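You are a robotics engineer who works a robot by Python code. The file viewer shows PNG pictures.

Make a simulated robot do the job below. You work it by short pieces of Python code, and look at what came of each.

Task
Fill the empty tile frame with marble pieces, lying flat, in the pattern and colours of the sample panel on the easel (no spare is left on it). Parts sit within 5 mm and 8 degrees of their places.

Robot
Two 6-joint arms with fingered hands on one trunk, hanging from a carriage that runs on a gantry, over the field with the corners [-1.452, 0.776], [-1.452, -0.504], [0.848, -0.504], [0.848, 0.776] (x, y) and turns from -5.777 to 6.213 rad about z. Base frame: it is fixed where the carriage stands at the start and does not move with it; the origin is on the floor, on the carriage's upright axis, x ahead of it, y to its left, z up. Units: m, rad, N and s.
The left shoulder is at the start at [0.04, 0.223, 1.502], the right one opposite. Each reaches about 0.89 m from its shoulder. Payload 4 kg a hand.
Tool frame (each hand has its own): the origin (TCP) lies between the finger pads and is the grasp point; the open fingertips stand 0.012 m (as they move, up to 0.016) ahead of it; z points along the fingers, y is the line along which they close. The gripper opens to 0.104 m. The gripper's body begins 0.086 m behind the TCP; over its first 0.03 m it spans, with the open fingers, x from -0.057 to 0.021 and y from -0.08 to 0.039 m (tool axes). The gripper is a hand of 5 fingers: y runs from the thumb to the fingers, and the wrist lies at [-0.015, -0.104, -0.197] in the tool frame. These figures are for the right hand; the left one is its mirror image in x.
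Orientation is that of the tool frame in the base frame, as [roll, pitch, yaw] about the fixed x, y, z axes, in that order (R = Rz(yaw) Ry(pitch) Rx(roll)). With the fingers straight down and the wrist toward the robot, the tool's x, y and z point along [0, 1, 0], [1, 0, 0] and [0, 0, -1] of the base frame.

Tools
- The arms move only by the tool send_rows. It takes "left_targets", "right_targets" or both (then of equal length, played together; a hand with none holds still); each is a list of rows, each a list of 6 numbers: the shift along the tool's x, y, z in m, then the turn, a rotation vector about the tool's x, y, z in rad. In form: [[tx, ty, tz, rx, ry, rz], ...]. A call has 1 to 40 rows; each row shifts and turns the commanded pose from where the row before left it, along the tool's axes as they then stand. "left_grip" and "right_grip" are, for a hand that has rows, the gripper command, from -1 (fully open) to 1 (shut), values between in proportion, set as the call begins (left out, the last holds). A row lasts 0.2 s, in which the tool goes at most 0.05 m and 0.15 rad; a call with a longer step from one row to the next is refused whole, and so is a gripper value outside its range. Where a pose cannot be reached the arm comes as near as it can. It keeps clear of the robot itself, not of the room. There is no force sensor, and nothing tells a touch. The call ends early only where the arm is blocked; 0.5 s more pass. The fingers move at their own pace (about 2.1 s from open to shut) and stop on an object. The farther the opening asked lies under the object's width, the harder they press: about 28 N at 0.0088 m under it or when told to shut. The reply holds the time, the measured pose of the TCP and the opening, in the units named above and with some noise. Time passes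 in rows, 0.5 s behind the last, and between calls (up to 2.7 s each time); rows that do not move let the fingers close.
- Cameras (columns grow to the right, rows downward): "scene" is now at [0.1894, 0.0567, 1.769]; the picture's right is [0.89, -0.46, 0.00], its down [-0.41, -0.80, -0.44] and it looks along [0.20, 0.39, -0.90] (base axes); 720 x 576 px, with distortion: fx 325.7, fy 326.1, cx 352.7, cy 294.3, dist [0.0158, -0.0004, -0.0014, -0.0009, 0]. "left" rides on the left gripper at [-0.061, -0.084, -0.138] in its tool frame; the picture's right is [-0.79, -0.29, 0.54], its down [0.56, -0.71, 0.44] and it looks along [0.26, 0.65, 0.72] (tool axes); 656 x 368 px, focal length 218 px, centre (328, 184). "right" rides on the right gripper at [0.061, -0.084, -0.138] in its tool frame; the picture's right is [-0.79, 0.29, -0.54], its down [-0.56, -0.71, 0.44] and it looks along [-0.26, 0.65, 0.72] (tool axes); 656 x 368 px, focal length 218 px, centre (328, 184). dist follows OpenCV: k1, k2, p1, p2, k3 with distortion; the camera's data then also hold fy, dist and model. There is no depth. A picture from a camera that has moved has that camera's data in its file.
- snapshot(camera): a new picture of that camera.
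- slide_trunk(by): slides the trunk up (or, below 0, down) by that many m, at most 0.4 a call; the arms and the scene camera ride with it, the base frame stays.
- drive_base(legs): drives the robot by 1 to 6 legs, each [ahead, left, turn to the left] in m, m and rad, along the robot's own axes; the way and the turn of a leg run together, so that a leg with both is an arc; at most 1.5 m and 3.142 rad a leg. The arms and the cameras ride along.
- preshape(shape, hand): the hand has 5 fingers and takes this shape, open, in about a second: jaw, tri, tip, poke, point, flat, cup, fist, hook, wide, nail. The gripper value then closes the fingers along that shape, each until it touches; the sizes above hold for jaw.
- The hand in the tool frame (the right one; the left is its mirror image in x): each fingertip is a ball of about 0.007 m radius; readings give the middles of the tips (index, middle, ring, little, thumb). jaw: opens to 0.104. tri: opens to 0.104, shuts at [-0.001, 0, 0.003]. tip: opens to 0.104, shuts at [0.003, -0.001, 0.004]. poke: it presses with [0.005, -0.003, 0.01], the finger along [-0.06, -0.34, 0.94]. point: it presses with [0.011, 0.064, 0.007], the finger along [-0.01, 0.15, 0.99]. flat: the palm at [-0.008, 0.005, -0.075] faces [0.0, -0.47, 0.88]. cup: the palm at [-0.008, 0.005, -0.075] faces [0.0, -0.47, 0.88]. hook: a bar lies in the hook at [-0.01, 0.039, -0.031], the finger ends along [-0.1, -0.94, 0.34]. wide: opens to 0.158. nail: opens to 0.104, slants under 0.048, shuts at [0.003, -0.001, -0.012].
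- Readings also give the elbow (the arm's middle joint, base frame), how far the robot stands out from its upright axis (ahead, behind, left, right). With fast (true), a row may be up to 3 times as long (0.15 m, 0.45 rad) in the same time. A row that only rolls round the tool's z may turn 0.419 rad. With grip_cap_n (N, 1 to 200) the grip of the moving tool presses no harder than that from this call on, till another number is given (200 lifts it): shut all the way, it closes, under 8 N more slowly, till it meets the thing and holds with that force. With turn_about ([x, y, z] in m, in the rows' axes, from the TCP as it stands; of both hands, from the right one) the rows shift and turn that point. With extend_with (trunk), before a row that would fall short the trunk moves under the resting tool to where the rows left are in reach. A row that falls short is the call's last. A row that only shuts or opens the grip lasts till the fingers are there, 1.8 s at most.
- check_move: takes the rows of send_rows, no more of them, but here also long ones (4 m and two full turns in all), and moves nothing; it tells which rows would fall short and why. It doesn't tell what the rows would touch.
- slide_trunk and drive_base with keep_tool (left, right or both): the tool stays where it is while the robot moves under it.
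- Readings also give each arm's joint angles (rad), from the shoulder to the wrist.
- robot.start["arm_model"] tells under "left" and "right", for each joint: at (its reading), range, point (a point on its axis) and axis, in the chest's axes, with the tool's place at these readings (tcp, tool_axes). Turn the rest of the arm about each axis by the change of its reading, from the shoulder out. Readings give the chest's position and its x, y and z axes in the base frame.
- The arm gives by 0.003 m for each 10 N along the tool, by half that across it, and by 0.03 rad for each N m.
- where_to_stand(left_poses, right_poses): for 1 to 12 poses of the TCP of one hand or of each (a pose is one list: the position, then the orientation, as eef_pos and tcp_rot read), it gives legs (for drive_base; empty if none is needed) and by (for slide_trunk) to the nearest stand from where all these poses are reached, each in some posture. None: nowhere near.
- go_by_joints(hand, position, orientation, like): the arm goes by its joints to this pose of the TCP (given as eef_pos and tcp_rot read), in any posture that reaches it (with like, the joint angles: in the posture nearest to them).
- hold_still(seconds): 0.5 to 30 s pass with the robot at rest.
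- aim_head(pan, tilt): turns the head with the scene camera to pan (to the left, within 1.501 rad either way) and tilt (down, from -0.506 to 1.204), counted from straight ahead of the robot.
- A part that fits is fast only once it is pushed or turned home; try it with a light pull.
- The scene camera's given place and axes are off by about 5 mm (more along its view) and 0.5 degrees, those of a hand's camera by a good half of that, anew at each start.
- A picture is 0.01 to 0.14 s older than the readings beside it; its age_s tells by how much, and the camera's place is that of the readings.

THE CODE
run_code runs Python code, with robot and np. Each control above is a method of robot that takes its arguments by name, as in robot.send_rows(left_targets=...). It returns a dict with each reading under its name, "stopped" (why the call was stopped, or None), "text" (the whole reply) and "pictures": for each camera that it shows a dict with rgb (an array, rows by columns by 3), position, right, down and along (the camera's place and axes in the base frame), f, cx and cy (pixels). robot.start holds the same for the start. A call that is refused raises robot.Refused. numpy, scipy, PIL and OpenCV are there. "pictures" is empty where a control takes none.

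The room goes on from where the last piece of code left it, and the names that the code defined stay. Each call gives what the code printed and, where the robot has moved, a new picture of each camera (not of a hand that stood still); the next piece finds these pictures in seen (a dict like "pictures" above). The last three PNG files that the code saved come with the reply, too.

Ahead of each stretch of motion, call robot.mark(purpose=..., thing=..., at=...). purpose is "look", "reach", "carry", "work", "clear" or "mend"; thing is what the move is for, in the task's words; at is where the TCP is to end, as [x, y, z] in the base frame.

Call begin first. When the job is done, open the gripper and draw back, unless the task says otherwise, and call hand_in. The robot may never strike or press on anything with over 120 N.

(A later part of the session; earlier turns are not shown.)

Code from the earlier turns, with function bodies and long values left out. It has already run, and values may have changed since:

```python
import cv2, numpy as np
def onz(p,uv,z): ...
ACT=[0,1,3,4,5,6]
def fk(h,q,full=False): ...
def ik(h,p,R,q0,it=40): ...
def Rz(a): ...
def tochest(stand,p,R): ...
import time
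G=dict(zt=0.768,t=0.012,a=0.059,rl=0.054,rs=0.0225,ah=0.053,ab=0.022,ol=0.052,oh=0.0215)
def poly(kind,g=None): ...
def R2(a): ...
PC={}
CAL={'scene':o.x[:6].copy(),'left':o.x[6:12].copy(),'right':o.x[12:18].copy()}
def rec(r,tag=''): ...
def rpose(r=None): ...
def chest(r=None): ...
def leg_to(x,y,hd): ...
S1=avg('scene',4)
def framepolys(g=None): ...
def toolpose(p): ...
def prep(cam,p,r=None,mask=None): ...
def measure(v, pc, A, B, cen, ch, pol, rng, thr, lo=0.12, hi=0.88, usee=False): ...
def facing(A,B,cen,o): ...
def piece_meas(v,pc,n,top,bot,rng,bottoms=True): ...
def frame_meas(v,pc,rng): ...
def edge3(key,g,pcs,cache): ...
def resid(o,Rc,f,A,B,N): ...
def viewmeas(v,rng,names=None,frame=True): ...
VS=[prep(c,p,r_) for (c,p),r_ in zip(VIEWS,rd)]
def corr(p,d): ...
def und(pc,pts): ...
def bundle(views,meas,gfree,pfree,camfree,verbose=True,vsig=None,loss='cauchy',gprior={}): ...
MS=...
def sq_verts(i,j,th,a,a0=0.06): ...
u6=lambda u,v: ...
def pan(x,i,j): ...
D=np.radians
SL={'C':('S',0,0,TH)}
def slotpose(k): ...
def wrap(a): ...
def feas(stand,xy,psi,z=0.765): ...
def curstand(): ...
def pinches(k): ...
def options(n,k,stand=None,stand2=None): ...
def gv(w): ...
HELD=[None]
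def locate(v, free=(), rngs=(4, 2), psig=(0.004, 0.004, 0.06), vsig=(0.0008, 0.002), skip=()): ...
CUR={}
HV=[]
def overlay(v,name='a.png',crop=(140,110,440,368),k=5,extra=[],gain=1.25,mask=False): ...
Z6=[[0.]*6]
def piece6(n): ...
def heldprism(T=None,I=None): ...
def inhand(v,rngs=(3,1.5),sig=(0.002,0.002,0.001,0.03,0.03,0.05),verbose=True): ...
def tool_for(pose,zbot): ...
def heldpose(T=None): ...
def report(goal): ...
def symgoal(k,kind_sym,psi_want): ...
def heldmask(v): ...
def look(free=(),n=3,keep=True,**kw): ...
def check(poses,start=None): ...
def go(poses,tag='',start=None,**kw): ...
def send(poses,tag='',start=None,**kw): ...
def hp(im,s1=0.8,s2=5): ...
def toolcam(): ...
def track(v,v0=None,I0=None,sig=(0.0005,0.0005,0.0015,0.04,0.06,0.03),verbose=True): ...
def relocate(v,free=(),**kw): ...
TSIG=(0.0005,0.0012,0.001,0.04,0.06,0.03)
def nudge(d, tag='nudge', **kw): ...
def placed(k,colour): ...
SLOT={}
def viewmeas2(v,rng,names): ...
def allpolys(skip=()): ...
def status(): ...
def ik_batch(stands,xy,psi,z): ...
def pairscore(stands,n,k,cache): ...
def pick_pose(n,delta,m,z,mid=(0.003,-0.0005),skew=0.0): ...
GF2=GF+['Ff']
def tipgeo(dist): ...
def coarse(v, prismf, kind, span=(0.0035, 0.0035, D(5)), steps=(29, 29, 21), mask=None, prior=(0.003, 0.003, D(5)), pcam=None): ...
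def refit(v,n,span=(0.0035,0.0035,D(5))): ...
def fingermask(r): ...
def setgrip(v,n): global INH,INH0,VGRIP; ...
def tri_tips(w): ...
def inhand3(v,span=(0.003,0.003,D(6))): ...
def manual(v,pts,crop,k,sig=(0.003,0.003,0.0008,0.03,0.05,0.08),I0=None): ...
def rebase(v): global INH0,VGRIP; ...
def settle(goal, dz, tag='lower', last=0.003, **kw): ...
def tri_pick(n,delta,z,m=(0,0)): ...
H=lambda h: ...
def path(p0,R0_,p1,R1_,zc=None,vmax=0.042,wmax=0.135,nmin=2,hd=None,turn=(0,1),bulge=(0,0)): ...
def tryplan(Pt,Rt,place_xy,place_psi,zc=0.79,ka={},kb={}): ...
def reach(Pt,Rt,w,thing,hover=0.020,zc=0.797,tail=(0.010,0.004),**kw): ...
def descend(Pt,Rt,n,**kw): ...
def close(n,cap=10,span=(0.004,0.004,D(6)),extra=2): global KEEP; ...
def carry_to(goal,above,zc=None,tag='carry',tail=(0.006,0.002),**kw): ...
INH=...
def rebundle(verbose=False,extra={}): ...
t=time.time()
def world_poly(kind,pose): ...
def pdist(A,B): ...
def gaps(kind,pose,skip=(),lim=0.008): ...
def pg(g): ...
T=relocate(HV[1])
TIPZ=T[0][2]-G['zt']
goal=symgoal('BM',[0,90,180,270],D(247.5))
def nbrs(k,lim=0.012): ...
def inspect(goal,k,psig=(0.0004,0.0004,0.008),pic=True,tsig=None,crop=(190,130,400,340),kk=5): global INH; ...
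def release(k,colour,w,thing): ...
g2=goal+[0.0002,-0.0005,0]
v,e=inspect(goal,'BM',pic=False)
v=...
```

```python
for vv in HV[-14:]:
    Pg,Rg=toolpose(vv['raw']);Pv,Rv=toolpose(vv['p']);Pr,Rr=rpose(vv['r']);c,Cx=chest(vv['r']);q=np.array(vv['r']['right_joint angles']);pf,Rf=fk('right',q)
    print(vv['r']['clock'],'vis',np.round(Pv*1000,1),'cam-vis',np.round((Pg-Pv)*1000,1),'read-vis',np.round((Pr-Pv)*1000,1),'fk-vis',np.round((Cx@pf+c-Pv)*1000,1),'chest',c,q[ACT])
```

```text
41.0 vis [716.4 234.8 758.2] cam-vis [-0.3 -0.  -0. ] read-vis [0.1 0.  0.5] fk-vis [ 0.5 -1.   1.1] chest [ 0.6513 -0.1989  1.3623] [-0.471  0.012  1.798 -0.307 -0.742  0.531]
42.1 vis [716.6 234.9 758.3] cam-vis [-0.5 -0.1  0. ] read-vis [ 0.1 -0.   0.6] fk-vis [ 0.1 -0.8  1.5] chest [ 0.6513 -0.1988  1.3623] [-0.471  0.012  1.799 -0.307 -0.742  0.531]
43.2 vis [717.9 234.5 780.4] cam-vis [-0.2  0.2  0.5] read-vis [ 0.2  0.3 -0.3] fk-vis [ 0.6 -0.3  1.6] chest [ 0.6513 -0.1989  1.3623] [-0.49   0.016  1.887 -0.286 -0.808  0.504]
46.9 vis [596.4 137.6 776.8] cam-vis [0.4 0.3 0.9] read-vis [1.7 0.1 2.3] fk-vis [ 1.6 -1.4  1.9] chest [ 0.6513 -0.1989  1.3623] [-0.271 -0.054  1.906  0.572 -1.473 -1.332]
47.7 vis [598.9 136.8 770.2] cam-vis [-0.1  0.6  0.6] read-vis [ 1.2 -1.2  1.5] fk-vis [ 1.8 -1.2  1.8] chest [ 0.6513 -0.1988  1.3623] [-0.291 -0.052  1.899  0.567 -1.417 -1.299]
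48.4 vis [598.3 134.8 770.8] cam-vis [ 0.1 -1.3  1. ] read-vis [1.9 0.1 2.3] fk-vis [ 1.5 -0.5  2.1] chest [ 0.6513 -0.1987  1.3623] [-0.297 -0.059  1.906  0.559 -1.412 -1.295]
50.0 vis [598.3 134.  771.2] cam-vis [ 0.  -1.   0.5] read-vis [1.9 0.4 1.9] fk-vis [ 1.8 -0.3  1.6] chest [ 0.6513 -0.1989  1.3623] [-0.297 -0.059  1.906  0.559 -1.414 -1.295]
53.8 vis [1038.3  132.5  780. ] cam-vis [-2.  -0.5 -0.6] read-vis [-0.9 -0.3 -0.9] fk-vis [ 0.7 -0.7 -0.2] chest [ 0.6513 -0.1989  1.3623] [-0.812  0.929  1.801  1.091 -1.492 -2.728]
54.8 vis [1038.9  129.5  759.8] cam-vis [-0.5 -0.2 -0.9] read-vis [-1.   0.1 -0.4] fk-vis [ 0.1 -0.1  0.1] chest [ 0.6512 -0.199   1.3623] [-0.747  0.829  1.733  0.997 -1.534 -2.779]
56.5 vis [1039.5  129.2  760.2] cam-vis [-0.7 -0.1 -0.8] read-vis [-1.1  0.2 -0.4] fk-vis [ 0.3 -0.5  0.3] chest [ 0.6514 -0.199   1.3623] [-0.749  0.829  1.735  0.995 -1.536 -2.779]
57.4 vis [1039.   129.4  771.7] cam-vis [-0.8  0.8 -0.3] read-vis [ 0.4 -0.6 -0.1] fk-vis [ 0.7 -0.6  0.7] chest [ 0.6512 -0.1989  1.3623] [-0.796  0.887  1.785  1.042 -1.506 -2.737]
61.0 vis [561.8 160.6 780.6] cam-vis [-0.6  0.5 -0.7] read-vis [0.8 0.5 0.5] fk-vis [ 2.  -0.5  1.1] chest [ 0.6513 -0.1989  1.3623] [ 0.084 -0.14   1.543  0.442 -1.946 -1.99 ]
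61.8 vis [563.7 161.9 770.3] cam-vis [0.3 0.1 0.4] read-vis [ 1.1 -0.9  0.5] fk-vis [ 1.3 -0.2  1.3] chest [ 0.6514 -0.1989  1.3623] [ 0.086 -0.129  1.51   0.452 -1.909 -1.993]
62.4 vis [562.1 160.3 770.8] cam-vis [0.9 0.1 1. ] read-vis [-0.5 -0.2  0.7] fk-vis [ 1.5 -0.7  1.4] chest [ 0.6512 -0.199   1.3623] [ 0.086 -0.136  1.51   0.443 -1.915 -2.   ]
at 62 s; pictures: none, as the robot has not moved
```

```python
byclock={}
for vv in HV: byclock[vv['r']['clock']]=vv
print(list(byclock))
# (clock before, clock after, start pose as used, aim, psi start, psi aim, keep tilt)
mv=[(39.9,41.0,(717.03,235.01,775.93),(716.13,234.11,759.09),0),
(42.1,43.2,(716.61,234.92,758.27),(718.61,234.91,780.26),0),
(46.9,47.7,(596.38,137.56,776.78),(598.16,135.65,770.38),-3.54),
(47.7,48.4,(598.85,136.76,770.17),(598.13,135.13,769.87),-0.18),
(56.5,57.4,(1039.5,129.2,760.15),(1039.5,129.2,772.15),0),
(61.0,61.8,(561.8,160.58,780.6),(562.44,161.76,770.29),-0.48),
(61.8,62.4,(563.66,161.93,770.35),(562.59,161.3,770.25),0.34),
(24.4,24.9,(562.5,242.85,766.02),(562.8,241.91,767.02),0),
(34.7,35.6,(748.29,232.15,757.51),(748.29,232.15,769.51),0)]
for c0,c1,a,b,dy in mv:
    r0,r1=byclock[c0]['r'],byclock[c1]['r'];q0=np.array(r0['right_joint angles']);q1=np.array(r1['right_joint angles']);c,Cx=chest(r0)
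    p,R=fk('right',q0);qe,_=ik('right',p+Cx.T@(np.array(b)-a)/1000,Rz(D(dy))@R,q0)
    print(c1,'want',np.round((qe-q0)[ACT]*1000,1),'excess',np.round((q1-qe)[ACT]*1000,1))
```

```text
[15.0, 16.3, 17.0, 18.5, 19.6, 20.8, 23.7, 24.4, 24.9, 26.6, 28.4, 32.1, 33.4, 34.7, 35.6, 39.9, 41.0, 42.1, 43.2, 46.9, 47.7, 48.4, 50.0, 53.8, 54.8, 56.5, 57.4, 61.0, 61.8, 62.4]
41.0 want [ 12.1  -4.1 -66.  -19.   51.9  21. ] excess [ 1.9  2.1 -4.   0.   2.1  2. ]
43.2 want [-19.6   5.7  88.   24.  -66.  -25.9] excess [ 0.6 -1.7  0.  -3.  -0.  -1.1]
47.7 want [-22.5  -3.3  -4.2 -10.1  57.2  34.3] excess [ 2.5  5.3 -2.8  5.1 -1.2 -1.3]
48.4 want [-3.1 -6.   1.1 -5.7  2.3 -0.2] excess [-2.9 -1.   5.9 -2.3  2.7  4.2]
57.4 want [-45.6  57.3  49.3  47.9  27.8  40. ] excess [-1.4  0.7  0.7 -0.9  2.2  2. ]
61.8 want [  4.1   8.4 -37.4   5.4  34.8  -7.7] excess [-2.1  2.6  4.4  4.6  2.2  4.7]
62.4 want [ 2.  -4.  -3.7 -5.6 -1.5 -5.5] excess [-2.  -3.   3.7 -3.4 -4.5 -1.5]
24.9 want [-3.4 -0.5  7.1 -0.8 -2.7  2.5] excess [ 2.4  0.5 -4.1 -2.2 -0.3 -2.5]
35.6 want [ -8.6  -4.1  48.   14.4 -30.4 -31.1] excess [ 2.6  1.1 -4.   0.6  1.4  1.1]
at 62 s; pictures: none, as the robot has not moved
```

```python
r=rec(robot.hold_still(seconds=1.0),'hold');print(r['clock'],np.array(r['right_joint angles'])[ACT])
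v,e=inspect(goal,'BM',pic=False)
```

```text
63.4 [ 0.087 -0.134  1.508  0.443 -1.913 -2.   ]
 view corr [ 0.3  0.5  1.3 -0.1 -0.2  0.5] edges 13 med px 0.06
   SW_C moved mm/deg [ 0.09 -0.01  0.  ] sd [0.2  0.24 0.2 ] edges 4
   AG_Ab moved mm/deg [0.07 0.03 0.  ] sd [0.25 0.15 0.24] edges 3
 tool [562.32 160.47 770.81] psi -112.37 tilt [ 3.3 -7. ]
 slip [ 0.45 -0.6  -0.16  0.07 -0.43  0.47] sd [0.13 0.2  0.35 0.31 0.31 0.13] rms 0.26 n 2969 px shift [-0.63  0.26]
 held piece off goal mm/deg [ 0.28 -1.37 -0.39] above floor 3.6 tilt deg [0.47 0.03]
 gaps {'C': 4.0, 'Ab': 1.9, 'rim': 0.0} tips over rim 1.0
at 63 s; pictures: scene
```

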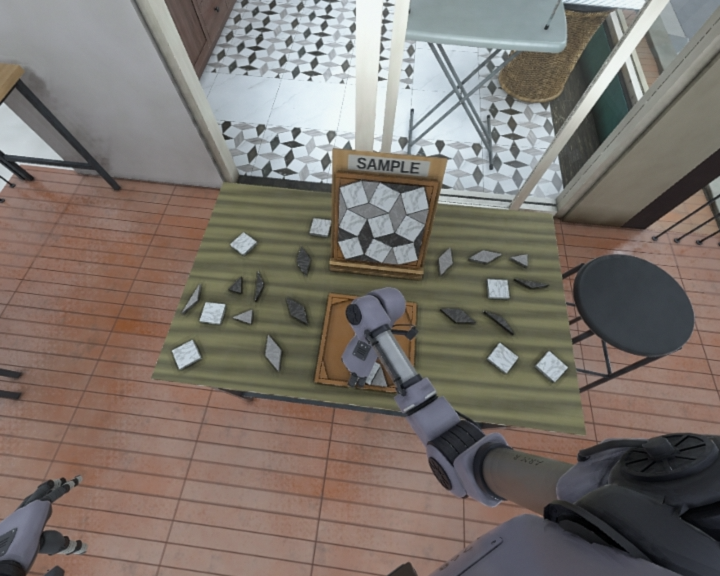

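```python
v=release('BM','W',0.067,'white square marble piece')
overlay(v,crop=(190,130,400,340),k=5,gain=1.5)
```

```text
open 64.9 0.0669 [[0.0096, 0.0396, 0.0039], [-0.0096, 0.0403, 0.0039], [-0.0002, -0.0413, 0.0029]]
 view corr [ 0.4  0.5  1.3 -1.   0.2  1.2] edges 15 med px 0.09
 tool [562.2  160.51 770.71] psi -112.43 tilt [ 3.5 -6.6]
  coarse SW_BM [0. 0. 0.] score 13.1 5
 view corr [ 0.4  0.5  1.2 -0.6  0.1  1.3] edges 18 med px 0.09
   SW_BM moved mm/deg [-0.01  0.1  -0.03] sd [0.12 0.12 0.25] edges 3
   SW_C [ 0.01  0.25 -0.15]
   AG_Ab [ 0.89 -1.19  0.12]
   SW_BM [ 0.27 -1.27 -0.42]
 gaps {'C': 3.9, 'Ab': 1.9, 'rim': 0.1}
at 65 s; pictures: scene, right, a.png
```

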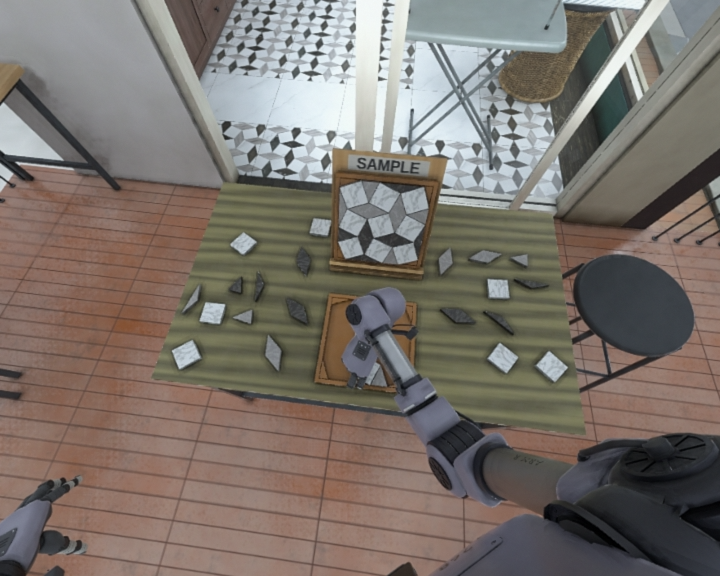

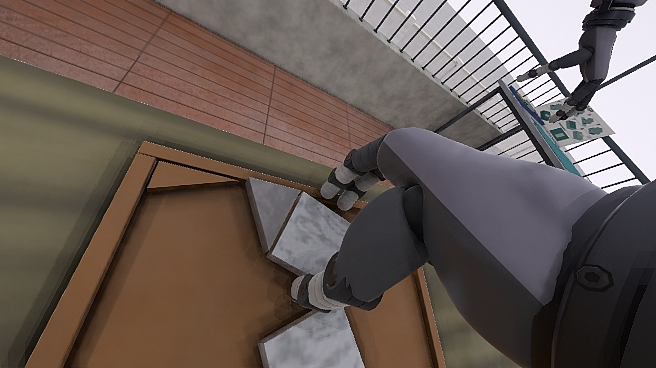

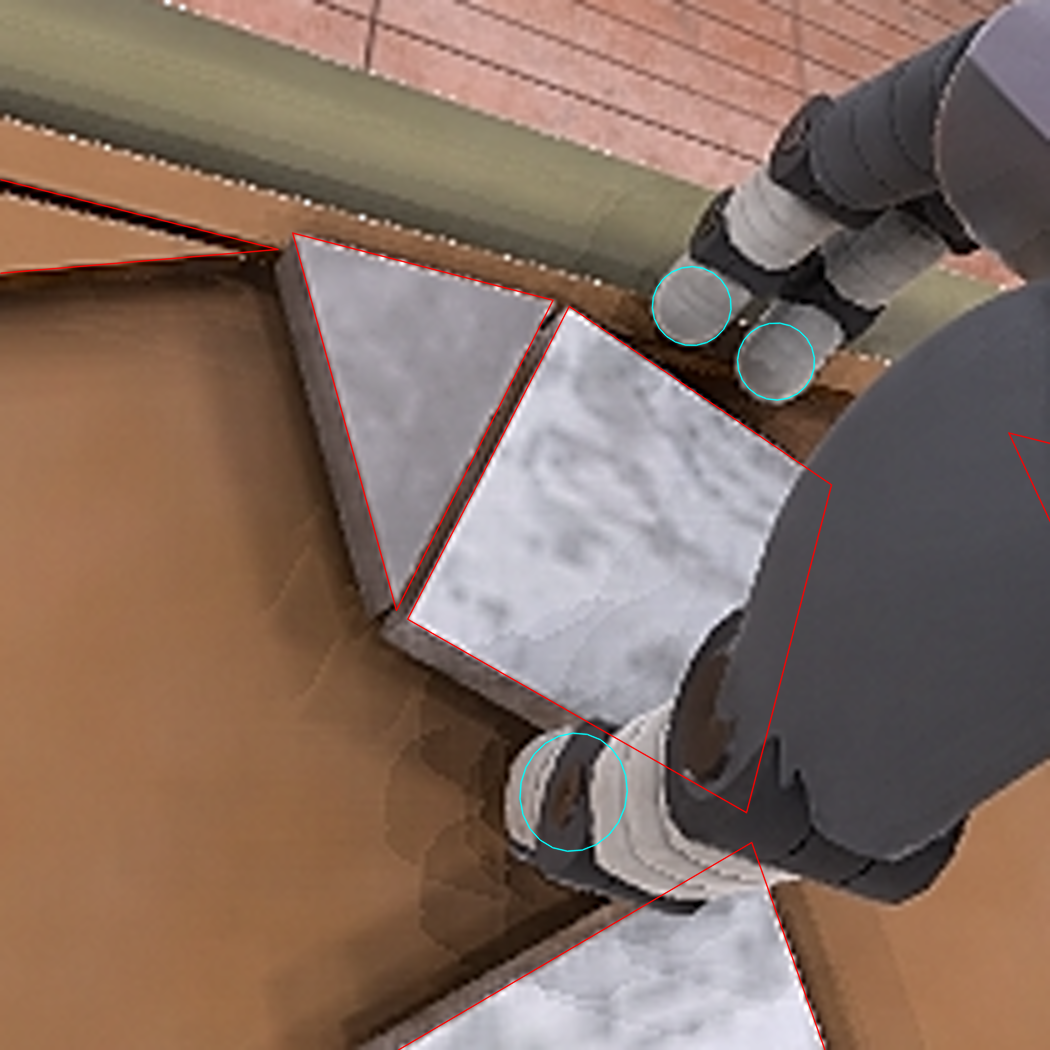

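```python
def pinches(k):
    kind=SL[k][0]
    if kind=='S': return ([0,90,180,270] if k=='C' else [90,270] if k in('TM','ML','BM','MR') else [0,180]),[0,90,180,270]
    if kind=='A': return [0,116,244],[0]
    if kind=='O': return [22.5,180],[0]
    return [67.5,112.5,247.5,292.5],[0,180]
def pairscore(stands,n,k,cache):
    sp=slotpose(k);ds,sy=pinches(k);best=np.full(len(stands),-1.0);hd=np.array(stands)[:,2]
    def M(key,xy,psi,z):
        key=(key,round(np.degrees(wrap(psi))))
        if key not in cache: cache[key]=np.minimum(ik_batch(stands,xy,psi,z),ik_batch(stands,xy,psi,0.80))
        return cache[key]
    for d in ds:
        pl=sp[2]+D(d);m2=M(k,sp,pl,0.77)
        if m2.max()<0.03:continue
        for y in sy:
            pk=PC[n][2]+D(y+d)
            if n=='S2' and abs(wrap(pk-D(89)))>0.2: continue
            m1=M(n,PC[n],pk,0.76);turn=np.abs(wrap(pk-hd)-wrap(pl-hd))
            m=np.minimum(m1,m2);best=np.maximum(best,np.where(m>0.04,np.minimum(m,0.25)+0.3-0.05*turn,m))
    return best
t=time.time()
stA=[(x,y,D(h),zc) for x in np.arange(-0.05,0.41,0.04) for y in (-0.22,-0.18,-0.14,-0.10) for h in (105,115,126,135,145) for zc in (1.31,1.36,1.41)]
cA={};progA=[('AG1','At'),('AD1','Al'),('OD1','Ob'),('OG1','Ol'),('RD2','Rbl'),('RG1','Rtl')]+[(n,k) for n in('S1','S2','S3','S4') for k in ('TM','ML','TL','BL')]
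SA=np.array([pairscore(stA,n,k,cA) for n,k in progA]).T;print(time.time()-t)
import itertools
perms=list(itertools.permutations(range(4)))
sq=SA[:,6:].reshape(-1,4,4);pv=np.stack([np.clip(sq[:,range(4),p],-0.3,1).sum(1) for p in perms],1);tot=np.clip(SA[:,:6],-0.3,1).sum(1)+pv.max(1)
for i in np.argsort(-tot)[:10]:
    p=perms[pv[i].argmax()];print(np.round(stA[i],2),round(np.degrees(stA[i][2])),np.round(SA[i,:6],2),np.round(sq[i,range(4),p],2),[('TM','ML','TL','BL')[j] for j in p])
```

```text
8.601600885391235
[ 0.19 -0.14  2.36  1.41] 135 [0.39 0.38 0.37 0.48 0.46 0.5 ] [0.34 0.46 0.49 0.28] ['ML', 'BL', 'TM', 'TL']
[ 0.31 -0.18  2.53  1.41] 145 [0.48 0.41 0.46 0.41 0.51 0.5 ] [ 0.46 -0.13  0.47  0.35] ['TM', 'ML', 'TL', 'BL']
[ 0.11 -0.18  2.2   1.41] 126 [0.41 0.47 0.48 0.54 0.51 0.45] [ 0.37 -1.    0.52  0.46] ['TM', 'TL', 'ML', 'BL']
[ 0.39 -0.18  2.53  1.36] 145 [0.48 0.43 0.48 0.41 0.46 0.5 ] [ 0.52  0.53  0.35 -1.  ] ['TL', 'TM', 'ML', 'BL']
[ 0.27 -0.18  2.53  1.41] 145 [0.48 0.47 0.37 0.46 0.51 0.5 ] [ 0.44 -1.    0.49  0.39] ['BL', 'ML', 'TM', 'TL']
[ 0.39 -0.14  2.53  1.41] 145 [0.48 0.46 0.48 0.35 0.4  0.49] [ 0.48  0.53  0.39 -1.  ] ['TL', 'TM', 'BL', 'ML']
[ 0.35 -0.14  2.53  1.41] 145 [0.48 0.38 0.48 0.39 0.44 0.5 ] [ 0.48  0.52  0.38 -1.  ] ['TL', 'TM', 'BL', 'ML']
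[ 0.27 -0.18  2.36  1.36] 135 [0.48 0.3  0.43 0.4  0.51 0.5 ] [ 0.44  0.49  0.47 -1.  ] ['TL', 'BL', 'TM', 'ML']
[ 0.31 -0.18  2.36  1.36] 135 [0.43 0.39 0.48 0.34 0.48 0.5 ] [ 0.52  0.53  0.35 -1.  ] ['TL', 'TM', 'BL', 'ML']
[ 0.11 -0.22  2.2   1.36] 126 [0.48 0.48 0.44 0.54 0.46 0.43] [ 0.42 -1.    0.36  0.4 ] ['TM', 'TL', 'ML', 'BL']
at 65 s; pictures: none, as the robot has not moved
```

```python
print('table legs to the left',onz(corr(S1,CAL['scene']),[(45,380),(45,398),(132,203)],0))
stA=[(x,y,D(h),zc) for x in np.arange(0.13,0.34,0.02) for y in (-0.18,-0.16,-0.14,-0.12) for h in (130,135,140,145) for zc in (1.37,1.39,1.41,1.43)]
cA={};SA=np.array([pairscore(stA,n,k,cA) for n,k in progA]).T
sq=SA[:,6:].reshape(-1,4,4);pv=np.stack([sq[:,range(4),p].min(1)+0.1*sq[:,range(4),p].sum(1) for p in perms],1)
tot=np.minimum(SA[:,:6].min(1),pv.max(1)-0.15)+0.05*SA[:,:6].sum(1)+0.3*pv.max(1)
for i in np.argsort(-tot)[:6]:
    p=perms[pv[i].argmax()];print(np.round(stA[i],2),round(np.degrees(stA[i][2])),np.round(SA[i,:6],2),np.round(sq[i,range(4),p],2),[('TM','ML','TL','BL')[j] for j in p])
i=np.argmax(tot);standA=stA[i]
for n,k in progA: print(n,k,options(n,k,standA)[:2])
```

```text
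table legs to the left [[-1.0827  0.0793 -0.    ]
 [-1.0374 -0.0061  0.    ]
 [-1.0898  1.2453  0.    ]]
[ 0.19 -0.14  2.36  1.41] 135 [0.39 0.38 0.37 0.48 0.46 0.5 ] [0.34 0.46 0.33 0.32] ['ML', 'BL', 'TL', 'TM']
[ 0.19 -0.16  2.36  1.39] 135 [0.4  0.41 0.31 0.46 0.44 0.5 ] [0.31 0.45 0.49 0.3 ] ['ML', 'BL', 'TM', 'TL']
[ 0.23 -0.14  2.44  1.43] 140 [0.44 0.38 0.41 0.48 0.5  0.5 ] [0.3  0.44 0.39 0.33] ['ML', 'TM', 'TL', 'BL']
[ 0.21 -0.18  2.36  1.37] 135 [0.46 0.41 0.29 0.44 0.46 0.5 ] [0.3  0.49 0.49 0.32] ['ML', 'BL', 'TM', 'TL']
[ 0.23 -0.18  2.36  1.39] 135 [0.43 0.38 0.44 0.48 0.51 0.5 ] [0.44 0.29 0.49 0.29] ['BL', 'ML', 'TM', 'TL']
[ 0.21 -0.14  2.44  1.43] 140 [0.39 0.41 0.38 0.5  0.47 0.5 ] [0.28 0.42 0.49 0.32] ['ML', 'BL', 'TM', 'TL']
AG1 At [(80.0, 0.0, 0.0, 190.0, 270.0, 0.56, 0.14, -0.96, -1.59), (80.0, 244.0, 0.0, 74.0, 154.0, 0.06, 0.26, -0.9, -0.54)]
AD1 Al [(82.0, 0.0, 0.0, 82.0, 0.0, 0.16, 0.41, -0.88, -1.52), (82.0, 116.0, 0.0, 198.0, 116.0, 0.56, 0.08, -1.15, -0.23)]
OD1 Ob [(81.0, 180.0, 0.0, 189.0, 270.0, 0.7, 0.27, -1.0, -1.27)]
OG1 Ol [(13.0, 180.0, 0.0, 167.0, 180.0, 0.19, 0.35, -0.87, -0.56)]
RD2 Rbl [(46.0, 67.5, 180.0, 24.0, -22.0, 0.32, 0.13, -1.42, -1.56), (46.0, 112.5, 180.0, 69.0, 23.0, 0.39, 0.28, -0.87, -1.17)]
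RG1 Rtl [(62.0, 67.5, 0.0, 185.0, 248.0, 0.38, 0.48, -0.67, -1.34), (62.0, 112.5, 0.0, 230.0, 293.0, 0.58, 0.07, -1.26, -1.59)]
S1 TM [(9.0, 90.0, 180.0, 59.0, 68.0, 0.28, 0.25, -0.97, -0.5), (81.0, 90.0, 270.0, 149.0, 68.0, 0.54, 0.25, -0.7, -0.5)]
S1 ML [(9.0, 90.0, 270.0, 149.0, 158.0, 0.54, 0.15, -0.7, -0.33), (81.0, 270.0, 0.0, 59.0, -22.0, 0.28, 0.17, -0.97, -1.66)]
S1 TL [(144.0, 180.0, 180.0, 149.0, 293.0, 0.54, 0.04, -0.7, -1.69), (234.0, 180.0, 90.0, 59.0, 293.0, 0.28, 0.04, -0.97, -1.69)]
S1 BL [(36.0, 180.0, 90.0, 59.0, 23.0, 0.28, 0.29, -0.97, -1.2), (54.0, 0.0, 0.0, 149.0, 203.0, 0.54, 0.16, -0.7, -0.64)]
S2 TM [(20.0, 90.0, 180.0, 88.0, 68.0, 0.63, 0.25, -0.4, -0.5), (160.0, 270.0, 0.0, 88.0, 248.0, 0.63, 0.27, -0.4, -1.45)]
S2 ML [(70.0, 90.0, 180.0, 88.0, 158.0, 0.63, 0.15, -0.4, -0.33), (110.0, 270.0, 0.0, 88.0, -22.0, 0.63, 0.17, -0.4, -1.66)]
S2 TL [(205.0, 180.0, 90.0, 88.0, 293.0, 0.63, 0.04, -0.4, -1.69)]
S2 BL [(65.0, 180.0, 90.0, 88.0, 23.0, 0.63, 0.29, -0.4, -1.2), (115.0, 0.0, 270.0, 88.0, 203.0, 0.63, 0.16, -0.4, -0.64)]
S3 TM [(23.0, 270.0, 180.0, 271.0, 248.0, 0.19, 0.27, -1.82, -1.45), (67.0, 270.0, 90.0, 181.0, 248.0, 0.31, 0.27, -0.97, -1.45)]
S3 ML [(23.0, 90.0, 270.0, 181.0, 158.0, 0.31, 0.15, -0.97, -0.33), (113.0, 90.0, 0.0, 271.0, 158.0, 0.19, 0.15, -1.82, -0.33)]
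S3 TL [(22.0, 180.0, 270.0, 271.0, 293.0, 0.19, 0.04, -1.82, -1.69), (112.0, 180.0, 180.0, 181.0, 293.0, 0.31, 0.04, -0.97, -1.69)]
S3 BL [(22.0, 0.0, 0.0, 181.0, 203.0, 0.31, 0.16, -0.97, -0.64), (68.0, 0.0, 90.0, 271.0, 203.0, 0.19, 0.16, -1.82, -0.64)]
S4 TM [(29.0, 270.0, 90.0, 219.0, 248.0, 0.06, 0.27, -1.38, -1.45), (151.0, 90.0, 270.0, 219.0, 68.0, 0.06, 0.25, -1.38, -0.5)]
S4 ML [(61.0, 90.0, 270.0, 219.0, 158.0, 0.06, 0.15, -1.38, -0.33), (241.0, 270.0, 90.0, 219.0, -22.0, 0.06, 0.17, -1.38, -1.66)]
S4 TL [(74.0, 180.0, 180.0, 219.0, 293.0, 0.06, 0.04, -1.38, -1.69)]
S4 BL [(16.0, 0.0, 0.0, 219.0, 203.0, 0.06, 0.16, -1.38, -0.64), (196.0, 180.0, 180.0, 219.0, 23.0, 0.06, 0.29, -1.38, -1.2)]
at 65 s; pictures: none, as the robot has not moved
```

```python
standA=(0.23,-0.17,D(135),1.39)
for n,k in progA: 
    o_=options(n,k,standA)
    print(n,k,o_[:2])
n='AG1';Pt,Rt=tri_pick(n,0,H(0.0037),(0.003,0))
robot.mark(purpose='reach',thing='grey pointed triangle marble piece',at=[float(x) for x in Pt])
st=curstand();pc_,Rc_=tochest(standA,np.r_[Pt[:2],0.84],Rt);Q_=Rz(st[2]);ph=Q_@pc_+[st[0],st[1],st[3]];print(ph)
r=go(path(*CUR['T'],ph,Q_@Rc_),'lift')
v=look(['SW_C','AG_Ab','SW_BM'],psig=(0.0004,0.0004,0.008));status()
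r=rec(robot.slide_trunk(by=float(standA[3]-st[3])),'trunk')
def leg_to(x,y,hd):
    x0,y0,h0,_=curstand();th=wrap(hd-h0);d=R2(-h0)@np.array([x-x0,y-y0])
    V=np.eye(2) if abs(th)<1e-6 else np.array([[np.sin(th),-(1-np.cos(th))],[1-np.cos(th),np.sin(th)]])/th
    v=np.linalg.solve(V,d);return [float(v[0]),float(v[1]),float(th)]
r=rec(robot.drive_base(legs=[leg_to(*standA[:3])]),'driveA');print(r['clock'],curstand(),r['text'].split('\n')[-1],r['right_eef_pos'])
v=look(['AG1','AD1','OD1','S3','RG1'],vsig=(0.003,0.005),rngs=(5,2));overlay(v,crop=(0,0,480,368),k=3)
```

```text
AG1 At [(80.0, 0.0, 0.0, 190.0, 270.0, 0.53, 0.22, -1.05, -1.68), (80.0, 244.0, 0.0, 74.0, 154.0, 0.04, 0.38, -0.99, -0.42)]
AD1 Al [(82.0, 0.0, 0.0, 82.0, 0.0, 0.14, 0.36, -0.94, -1.65), (82.0, 116.0, 0.0, 198.0, 116.0, 0.53, 0.14, -1.21, -0.2)]
OD1 Ob [(81.0, 180.0, 0.0, 189.0, 270.0, 0.66, 0.32, -1.08, -1.35)]
OG1 Ol [(13.0, 180.0, 0.0, 167.0, 180.0, 0.17, 0.38, -0.92, -0.53)]
RD2 Rbl [(46.0, 67.5, 180.0, 24.0, -22.0, 0.3, 0.14, -1.5, -1.7), (46.0, 112.5, 180.0, 69.0, 23.0, 0.36, 0.35, -0.98, -1.31)]
RG1 Rtl [(62.0, 67.5, 0.0, 185.0, 248.0, 0.46, 0.59, -0.77, -1.39), (62.0, 112.5, 0.0, 230.0, 293.0, 0.64, 0.13, -1.36, -1.7)]
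S1 TM [(9.0, 90.0, 180.0, 59.0, 68.0, 0.27, 0.28, -0.93, -0.64), (81.0, 90.0, 270.0, 149.0, 68.0, 0.51, 0.28, -0.72, -0.64)]
S1 ML [(9.0, 90.0, 270.0, 149.0, 158.0, 0.51, 0.17, -0.72, -0.17), (81.0, 270.0, 0.0, 59.0, -22.0, 0.27, 0.19, -0.93, -1.79)]
S1 TL [(36.0, 0.0, 0.0, 149.0, 113.0, 0.51, 0.3, -0.72, -0.09), (54.0, 0.0, 270.0, 59.0, 113.0, 0.27, 0.3, -0.93, -0.09)]
S1 BL [(36.0, 180.0, 90.0, 59.0, 23.0, 0.27, 0.32, -0.93, -1.34), (54.0, 0.0, 0.0, 149.0, 203.0, 0.51, 0.17, -0.72, -0.6)]
S2 TM [(20.0, 90.0, 180.0, 88.0, 68.0, 0.55, 0.28, -0.45, -0.64), (160.0, 270.0, 0.0, 88.0, 248.0, 0.55, 0.4, -0.45, -1.5)]
S2 ML [(70.0, 90.0, 180.0, 88.0, 158.0, 0.55, 0.17, -0.45, -0.17), (110.0, 270.0, 0.0, 88.0, -22.0, 0.55, 0.19, -0.45, -1.79)]
S2 TL [(25.0, 0.0, 270.0, 88.0, 113.0, 0.55, 0.3, -0.45, -0.09), (205.0, 180.0, 90.0, 88.0, 293.0, 0.55, 0.07, -0.45, -1.8)]
S2 BL [(65.0, 180.0, 90.0, 88.0, 23.0, 0.55, 0.32, -0.45, -1.34), (115.0, 0.0, 270.0, 88.0, 203.0, 0.55, 0.17, -0.45, -0.6)]
S3 TM [(23.0, 270.0, 180.0, 271.0, 248.0, 0.19, 0.4, -1.82, -1.5), (67.0, 270.0, 90.0, 181.0, 248.0, 0.29, 0.4, -1.05, -1.5)]
S3 ML [(23.0, 90.0, 270.0, 181.0, 158.0, 0.29, 0.17, -1.05, -0.17), (113.0, 90.0, 0.0, 271.0, 158.0, 0.19, 0.17, -1.82, -0.17)]
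S3 TL [(22.0, 180.0, 270.0, 271.0, 293.0, 0.19, 0.07, -1.82, -1.8), (68.0, 0.0, 0.0, 181.0, 113.0, 0.29, 0.3, -1.05, -0.09)]
S3 BL [(22.0, 0.0, 0.0, 181.0, 203.0, 0.29, 0.17, -1.05, -0.6), (68.0, 0.0, 90.0, 271.0, 203.0, 0.19, 0.17, -1.82, -0.6)]
S4 TM [(29.0, 270.0, 90.0, 219.0, 248.0, 0.05, 0.4, -1.44, -1.5), (151.0, 90.0, 270.0, 219.0, 68.0, 0.05, 0.28, -1.44, -0.64)]
S4 ML [(61.0, 90.0, 270.0, 219.0, 158.0, 0.05, 0.17, -1.44, -0.17), (241.0, 270.0, 90.0, 219.0, -22.0, 0.05, 0.19, -1.44, -1.79)]
S4 TL [(74.0, 180.0, 180.0, 219.0, 293.0, 0.05, 0.07, -1.44, -1.8), (106.0, 0.0, 0.0, 219.0, 113.0, 0.05, 0.3, -1.44, -0.09)]
S4 BL [(16.0, 0.0, 0.0, 219.0, 203.0, 0.05, 0.17, -1.44, -0.6), (196.0, 180.0, 180.0, 219.0, 23.0, 0.05, 0.32, -1.44, -1.34)]
[0.6944 0.2379 0.8123]
Traceback (most recent call last):
  File "code64", line 9, in <module>
    r=go(path(*CUR['T'],ph,Q_@Rc_),'lift')
  File "code28", line 5, in go
    if not c['text'].startswith('every row is in reach'): raise RuntimeError(c['text'])
                                                          ^^^^^^^^^^^^^^^^^^^^^^^^^^^^^
RuntimeError: right hand would fall short: row 3 (row 3: joint 5 at its end (1 is at the shoulder); short by 0.004 m and 0.0 rad; another posture of the arm reaches the last pose; with extend_with the robot looks for a place from which the rows are in reach)
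right fingertips at the last pose, as now bent (base frame): [[0.655, 0.229, 0.809], [0.655, 0.248, 0.809], [0.701, 0.264, 0.869], [0.703, 0.28, 0.876], [0.737, 0.239, 0.81]]
at 65 s; pictures: scene
```

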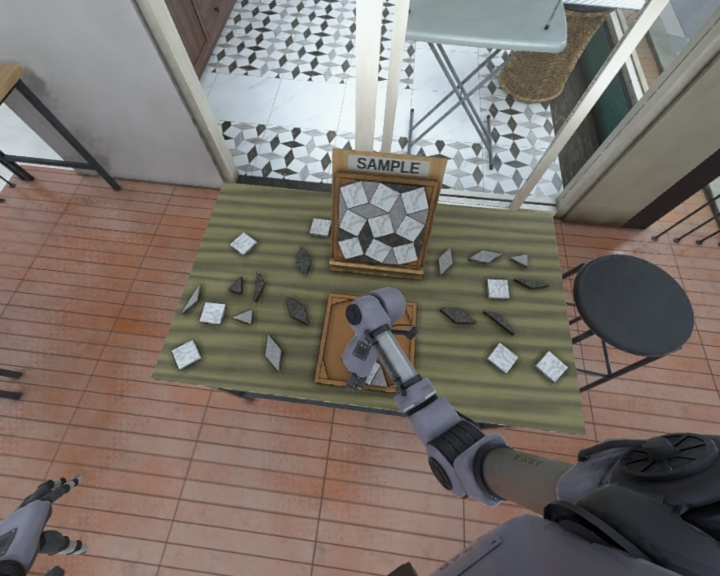

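```python
def leg_to(x,y,hd):
    x0,y0,h0,_=curstand();th=wrap(hd-h0);d=R2(-h0)@np.array([x-x0,y-y0])
    V=np.eye(2) if abs(th)<1e-6 else np.array([[np.sin(th),-(1-np.cos(th))],[1-np.cos(th),np.sin(th)]])/th
    v=np.linalg.solve(V,d);return [float(v[0]),float(v[1]),float(th)]
stA=[(x,y,D(h),1.3623) for x in np.arange(0.15,0.38,0.02) for y in (-0.22,-0.2,-0.18,-0.16,-0.14,-0.12) for h in (125,130,135,140,145)]
cA={};SA=np.array([pairscore(stA,n,k,cA) for n,k in progA]).T
sq=SA[:,6:].reshape(-1,4,4);pv=np.stack([sq[:,range(3),p[:3]].min(1)+0.1*sq[:,range(3),p[:3]].sum(1)-(p[3]!=3) for p in perms],1)
tot=np.minimum(SA[:,[0,1,2,3,5]].min(1),pv.max(1)-0.13)+0.05*SA[:,:6].sum(1)+0.3*pv.max(1)
for i in np.argsort(-tot)[:5]:
    p=perms[pv[i].argmax()];print(np.round(stA[i],2),round(np.degrees(stA[i][2])),np.round(SA[i,:6],2),np.round(sq[i,range(4),p],2),[('TM','ML','TL','BL')[j] for j in p])
standA=stA[np.argmax(tot)]
for n,k in progA: print(n,k,options(n,k,standA)[:2])
```

```text
[ 0.37 -0.18  2.44  1.36] 140 [0.48 0.46 0.48 0.35 0.43 0.5 ] [ 0.49  0.53  0.41 -1.  ] ['TL', 'TM', 'ML', 'BL']
[ 0.35 -0.18  2.44  1.36] 140 [0.48 0.41 0.48 0.37 0.47 0.5 ] [ 0.34  0.53  0.41 -1.  ] ['ML', 'TM', 'TL', 'BL']
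[ 0.35 -0.16  2.44  1.36] 140 [0.48 0.38 0.48 0.33 0.42 0.5 ] [ 0.52  0.53  0.34 -1.  ] ['TL', 'TM', 'ML', 'BL']
[ 0.23 -0.18  2.36  1.36] 135 [0.48 0.37 0.31 0.43 0.5  0.5 ] [0.31 0.41 0.35 0.04] ['ML', 'TM', 'TL', 'BL']
[ 0.21 -0.18  2.27  1.36] 130 [0.42 0.33 0.42 0.42 0.51 0.5 ] [ 0.28  0.33  0.49 -1.  ] ['ML', 'TL', 'TM', 'BL']
AG1 At [(80.0, 0.0, 0.0, 190.0, 270.0, 0.34, 0.25, -1.15, -1.76), (280.0, 116.0, 0.0, 306.0, 26.0, 0.07, 0.43, -1.94, -1.58)]
AD1 Al [(82.0, 0.0, 0.0, 82.0, 0.0, 0.05, 0.15, -1.05, -1.86), (82.0, 116.0, 0.0, 198.0, 116.0, 0.4, 0.29, -1.21, -0.51)]
OD1 Ob [(81.0, 22.5, 0.0, 32.0, 113.0, 0.1, 0.08, -1.52, -0.35), (81.0, 180.0, 0.0, 189.0, 270.0, 0.51, 0.43, -1.13, -1.58)]
OG1 Ol [(13.0, 180.0, 0.0, 167.0, 180.0, 0.07, 0.45, -0.86, -0.55)]
RD2 Rbl [(46.0, 112.5, 180.0, 69.0, 23.0, 0.17, 0.25, -1.17, -1.58), (46.0, 247.5, 180.0, 204.0, 158.0, 0.75, 0.11, -1.14, -0.2)]
RG1 Rtl [(62.0, 67.5, 0.0, 185.0, 248.0, 0.35, 0.62, -1.01, -1.38), (62.0, 112.5, 0.0, 230.0, 293.0, 0.42, 0.12, -1.52, -1.89)]
S1 TM [(81.0, 90.0, 270.0, 149.0, 68.0, 0.4, 0.41, -0.64, -1.0), (99.0, 270.0, 90.0, 149.0, 248.0, 0.4, 0.59, -0.64, -1.42)]
S1 ML [(9.0, 90.0, 270.0, 149.0, 158.0, 0.4, 0.26, -0.64, -0.33)]
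S1 TL [(36.0, 0.0, 0.0, 149.0, 113.0, 0.4, 0.42, -0.64, -0.55), (144.0, 180.0, 180.0, 149.0, 293.0, 0.4, 0.04, -0.64, -1.97)]
S1 BL [(54.0, 0.0, 0.0, 149.0, 203.0, 0.4, 0.26, -0.64, -0.67), (126.0, 180.0, 180.0, 149.0, 23.0, 0.4, 0.06, -0.64, -1.55)]
S2 TM [(20.0, 90.0, 180.0, 88.0, 68.0, 0.61, 0.41, -0.63, -1.0), (160.0, 270.0, 0.0, 88.0, 248.0, 0.61, 0.59, -0.63, -1.42)]
S2 ML [(70.0, 90.0, 180.0, 88.0, 158.0, 0.61, 0.26, -0.63, -0.33)]
S2 TL [(25.0, 0.0, 270.0, 88.0, 113.0, 0.61, 0.42, -0.63, -0.55), (205.0, 180.0, 90.0, 88.0, 293.0, 0.61, 0.04, -0.63, -1.97)]
S2 BL [(65.0, 180.0, 90.0, 88.0, 23.0, 0.61, 0.06, -0.63, -1.55), (115.0, 0.0, 270.0, 88.0, 203.0, 0.61, 0.26, -0.63, -0.67)]
S3 TM [(67.0, 270.0, 90.0, 181.0, 248.0, 0.14, 0.59, -1.06, -1.42), (113.0, 90.0, 270.0, 181.0, 68.0, 0.14, 0.41, -1.06, -1.0)]
S3 ML [(23.0, 90.0, 270.0, 181.0, 158.0, 0.14, 0.26, -1.06, -0.33)]
S3 TL [(68.0, 0.0, 0.0, 181.0, 113.0, 0.14, 0.42, -1.06, -0.55), (112.0, 180.0, 180.0, 181.0, 293.0, 0.14, 0.04, -1.06, -1.97)]
S3 BL [(22.0, 0.0, 0.0, 181.0, 203.0, 0.14, 0.26, -1.06, -0.67), (158.0, 180.0, 180.0, 181.0, 23.0, 0.14, 0.06, -1.06, -1.55)]
S4 TM []
S4 ML []
S4 TL []
S4 BL []
at 65 s; pictures: none, as the robot has not moved
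```

```python
standA=(0.355,-0.178,D(140),1.3623)
n='AG1';Pt,Rt=tri_pick(n,0,H(0.0037),(0.003,0))
robot.mark(purpose='reach',thing='grey pointed triangle marble piece',at=[float(x) for x in Pt])
st=curstand();pc_,Rc_=tochest(standA,np.r_[Pt[:2],0.815],Rt);Q_=Rz(st[2]);ph=Q_@pc_+[st[0],st[1],st[3]];print(ph)
poses=path(*CUR['T'],np.r_[ph[:2],0.789],Q_@Rc_);N_=len(poses)
poses=[(p+[0,0,0.026*max(0,(i-3)/(N_-4))],R) for i,(p,R) in enumerate(poses)]
r=go(poses,'lift')
v=look(['SW_C','AG_Ab','SW_BM'],psig=(0.0004,0.0004,0.008));status()
r=rec(robot.drive_base(legs=[leg_to(*standA[:3])]),'driveA');print(r['clock'],curstand(),r['text'].split('\n')[-1],r['right_eef_pos'])
v=look(['AG1','S3','RG1'],vsig=(0.003,0.005),rngs=(5,2));overlay(v,crop=(0,0,480,368),k=3)
```

```text
[0.6128 0.2702 0.815 ]
lift rows 12 t 67.7 aim [612.83 270.18 815.  ] psi 175.84 w 0.0669 
 view corr [ 0.3 -0.3 -1.1 -0.1 -1.3  0.8] edges 71 med px 0.07
   SW_C moved mm/deg [-0.35  0.01  0.21] sd [0.11 0.12 0.23] edges 6
   AG_Ab moved mm/deg [-0.06  0.18 -0.14] sd [0.11 0.1  0.23] edges 4
   SW_BM moved mm/deg [ 0.    0.08 -0.02] sd [0.11 0.1  0.2 ] edges 5
 tool [614.21 270.9  816.95] psi 175.96 tilt [-0.9  0.9]
   SW_C [-0.34  0.27  0.05]
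   AG_Ab [ 0.83 -1.01 -0.02]
   SW_BM [ 0.28 -1.19 -0.44]
70.0 (np.float64(0.3536), np.float64(-0.1793), np.float64(2.4424244155904815), np.float64(1.3615)) head pan, tilt: [-0.497, 1.15] [0.206, 0.2681, 0.8165]
 view corr [ 0.4 -0.1  1.3 -0.8 -2.4 -0.6] edges 24 med px 0.10
   AG1 moved mm/deg [-0.11 -0.42  0.03] sd [0.25 0.45 0.32] edges 3
   S3 moved mm/deg [-0.17 -0.39  0.46] sd [0.25 0.35 0.44] edges 4
   RG1 moved mm/deg [ 0.14 -0.    0.01] sd [0.38 0.63 0.13] edges 4
 tool [206.98 267.03 816.5 ] psi -170.11 tilt [-0.3  2.5]
at 70 s; pictures: scene, right, left, a.png
```

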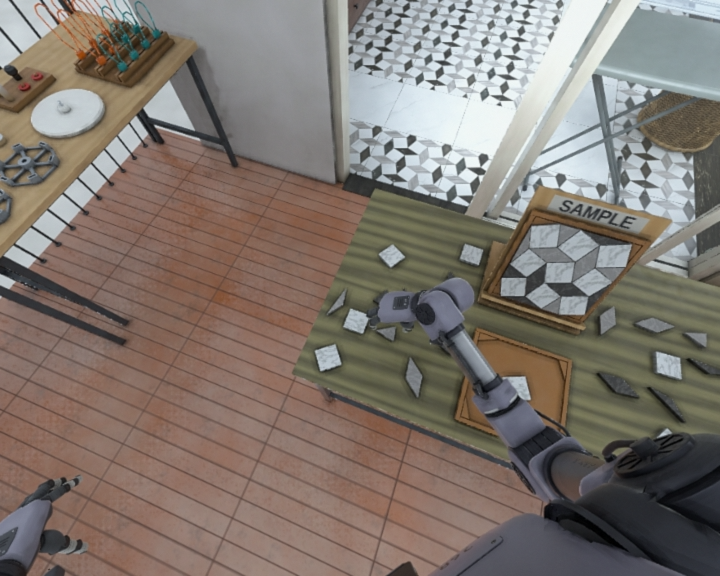

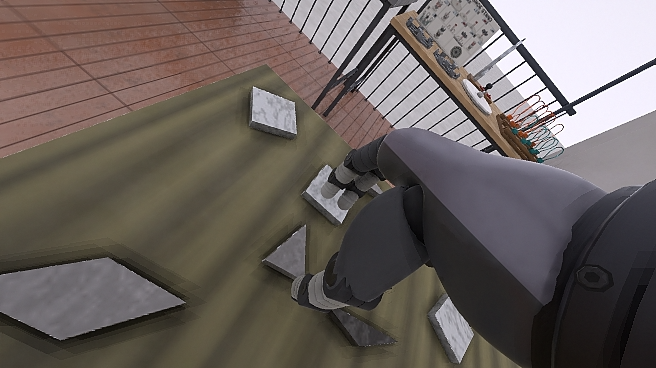

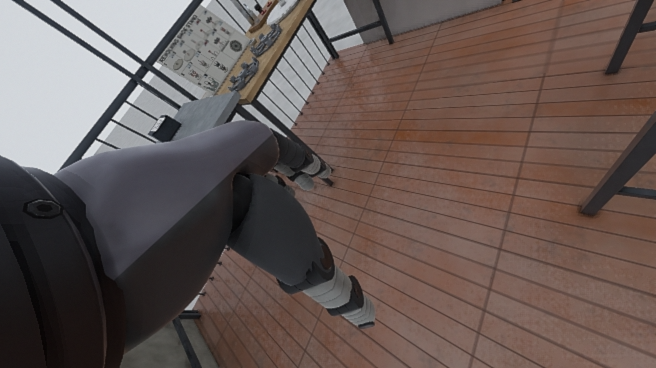

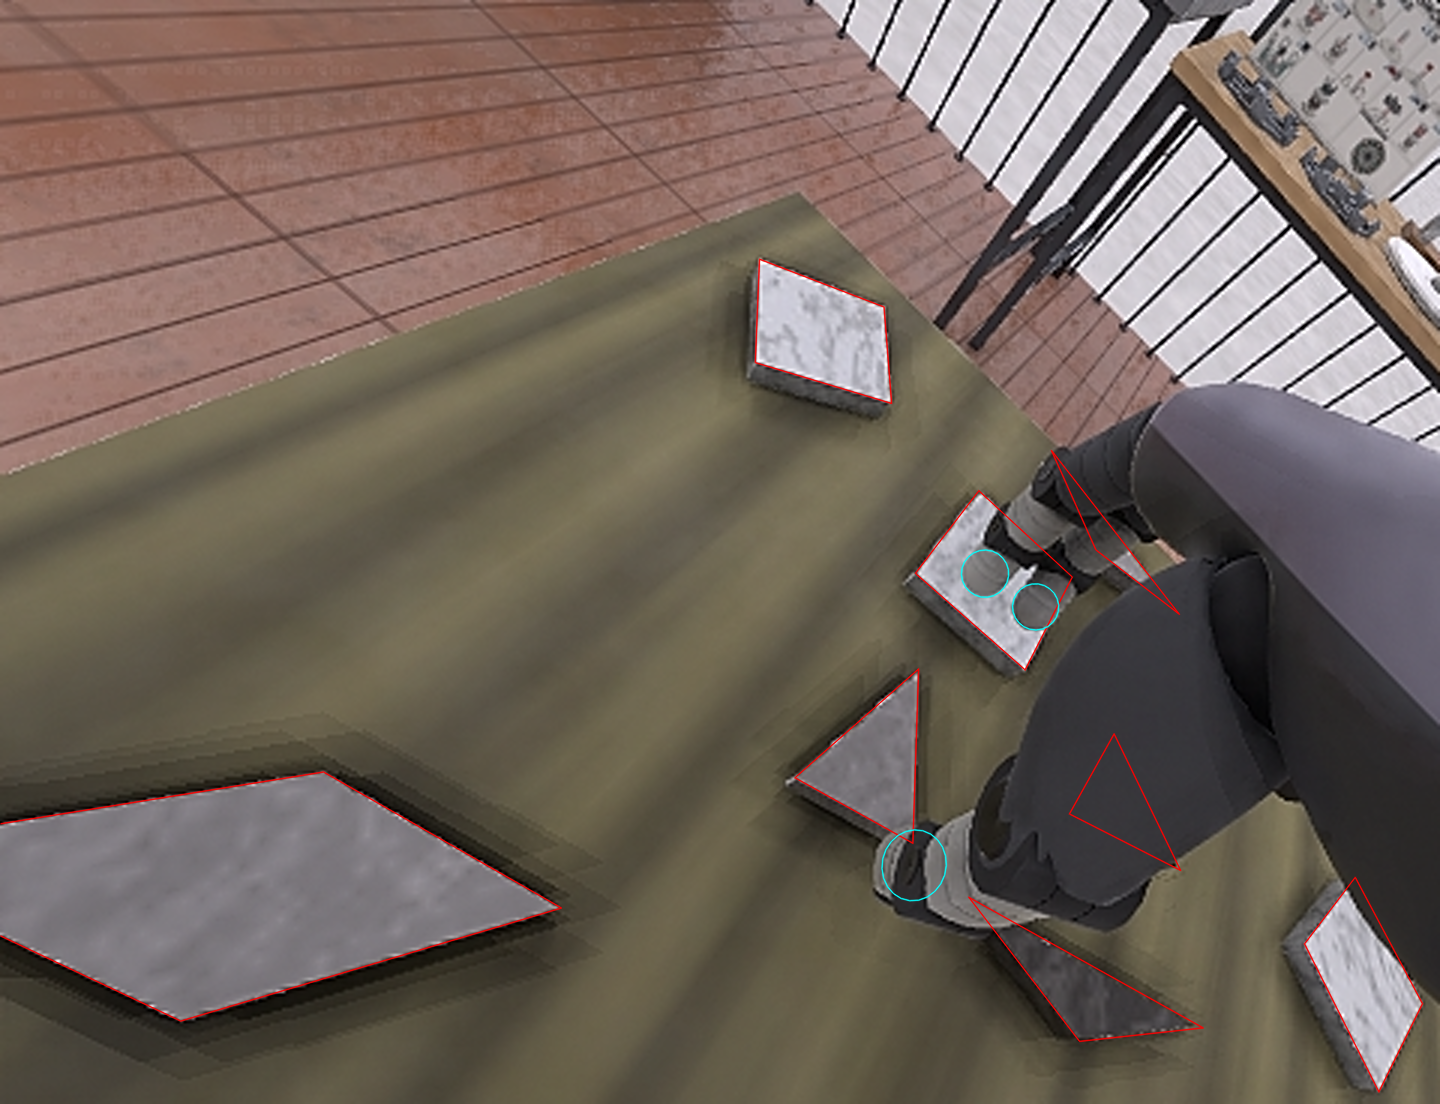

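```python
def descend(Pt,Rt,n,**kw):
    P,R=CUR['T'];dz=P[2]-Pt[2]
    fr=(0.55,0.18,0) if dz<0.03 else (0.8,0.5,0.22,0.06,0)
    r=go([(Pt+[0,0,dz*f],Rt) for f in fr],'down',**kw)
    v=look([n],rngs=(2,1),psig=(0.0003,0.0003,0.005));P,R=CUR['T'];print(' off aim',np.round((P-Pt)*1000,2),'tips over table %.1f'%((P[2]-H(0))*1000));return v
def close(n,cap=10,span=(0.004,0.004,D(6)),extra=2):
    global KEEP
    KEEP=PC[n].copy();vprev=CUR['v']
    r=rec(robot.send_rows(right_targets=Z6,right_grip=1.0,grip_cap_n=cap),'close');print('close',r['clock'],r['right_grip_width'],np.array(r['right_fingertips'])[[0,1,4]].tolist())
    v=look(skip=[n]);v['bad']=[n];refit(v,n,span);setgrip(v,n);CUR['T']=toolpose(v['p']);print(' pushed by',np.round((PC[n]-KEEP)*[1e3,1e3,57.3],2));PC[n]=KEEP
    return v
Pt,Rt=tri_pick(n,0,H(0.0035),(0.003,0))
v=descend(Pt,Rt,n,right_grip=gv(0.054))
if abs(CUR['T'][0][2]-Pt[2])<0.0016 and CUR['T'][0][2]<H(0.0047):
    v=close(n,cap=8);overlay(v,crop=(260,180,370,290),k=10,extra=heldprism(),gain=1.7)
else: overlay(v,crop=(260,180,370,290),k=10,gain=1.7)
```

```text
down rows 5 t 71.5 aim [205.41 267.87 759.43] psi -170.31 w 0.0539 
 view corr [-0.8 -0.3 -0.5 -0.3 -0.3  1.5] edges 20 med px 0.23
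   AG1 moved mm/deg [-0.03 -0.18 -0.1 ] sd [0.15 0.18 0.22] edges 3
 tool [204.96 268.95 759.34] psi -170.09 tilt [-1.2  2.1]
 off aim [-0.45  1.08 -0.09] tips over table 3.4
close 73.5 0.0239 [[0.007, 0.0107, 0.0065], [-0.0096, 0.0122, 0.0061], [-0.001, -0.0383, 0.0034]]
 view corr [-1.9  0.1 -0.2 -1.7 -1.4 -0.3] edges 21 med px 0.21
 tool [204.32 269.1  760.55] psi -170.12 tilt [-3.9  2.3]
  coarse AG1 [2.86 4.   4.2 ] score 1.7 3
 view corr [-1.1  0.2  0.3 -2.7 -1.8  0.7] edges 19 med px 0.25
   AG1 moved mm/deg [ 1.67 -2.34 -0.25] sd [0.83 0.64 1.11] edges 1
 in hand [ 1.22 -9.38  4.23] yaw 86.27
 pushed by [4.53 1.66 3.95]
at 74 s; pictures: scene, right, a.png
```

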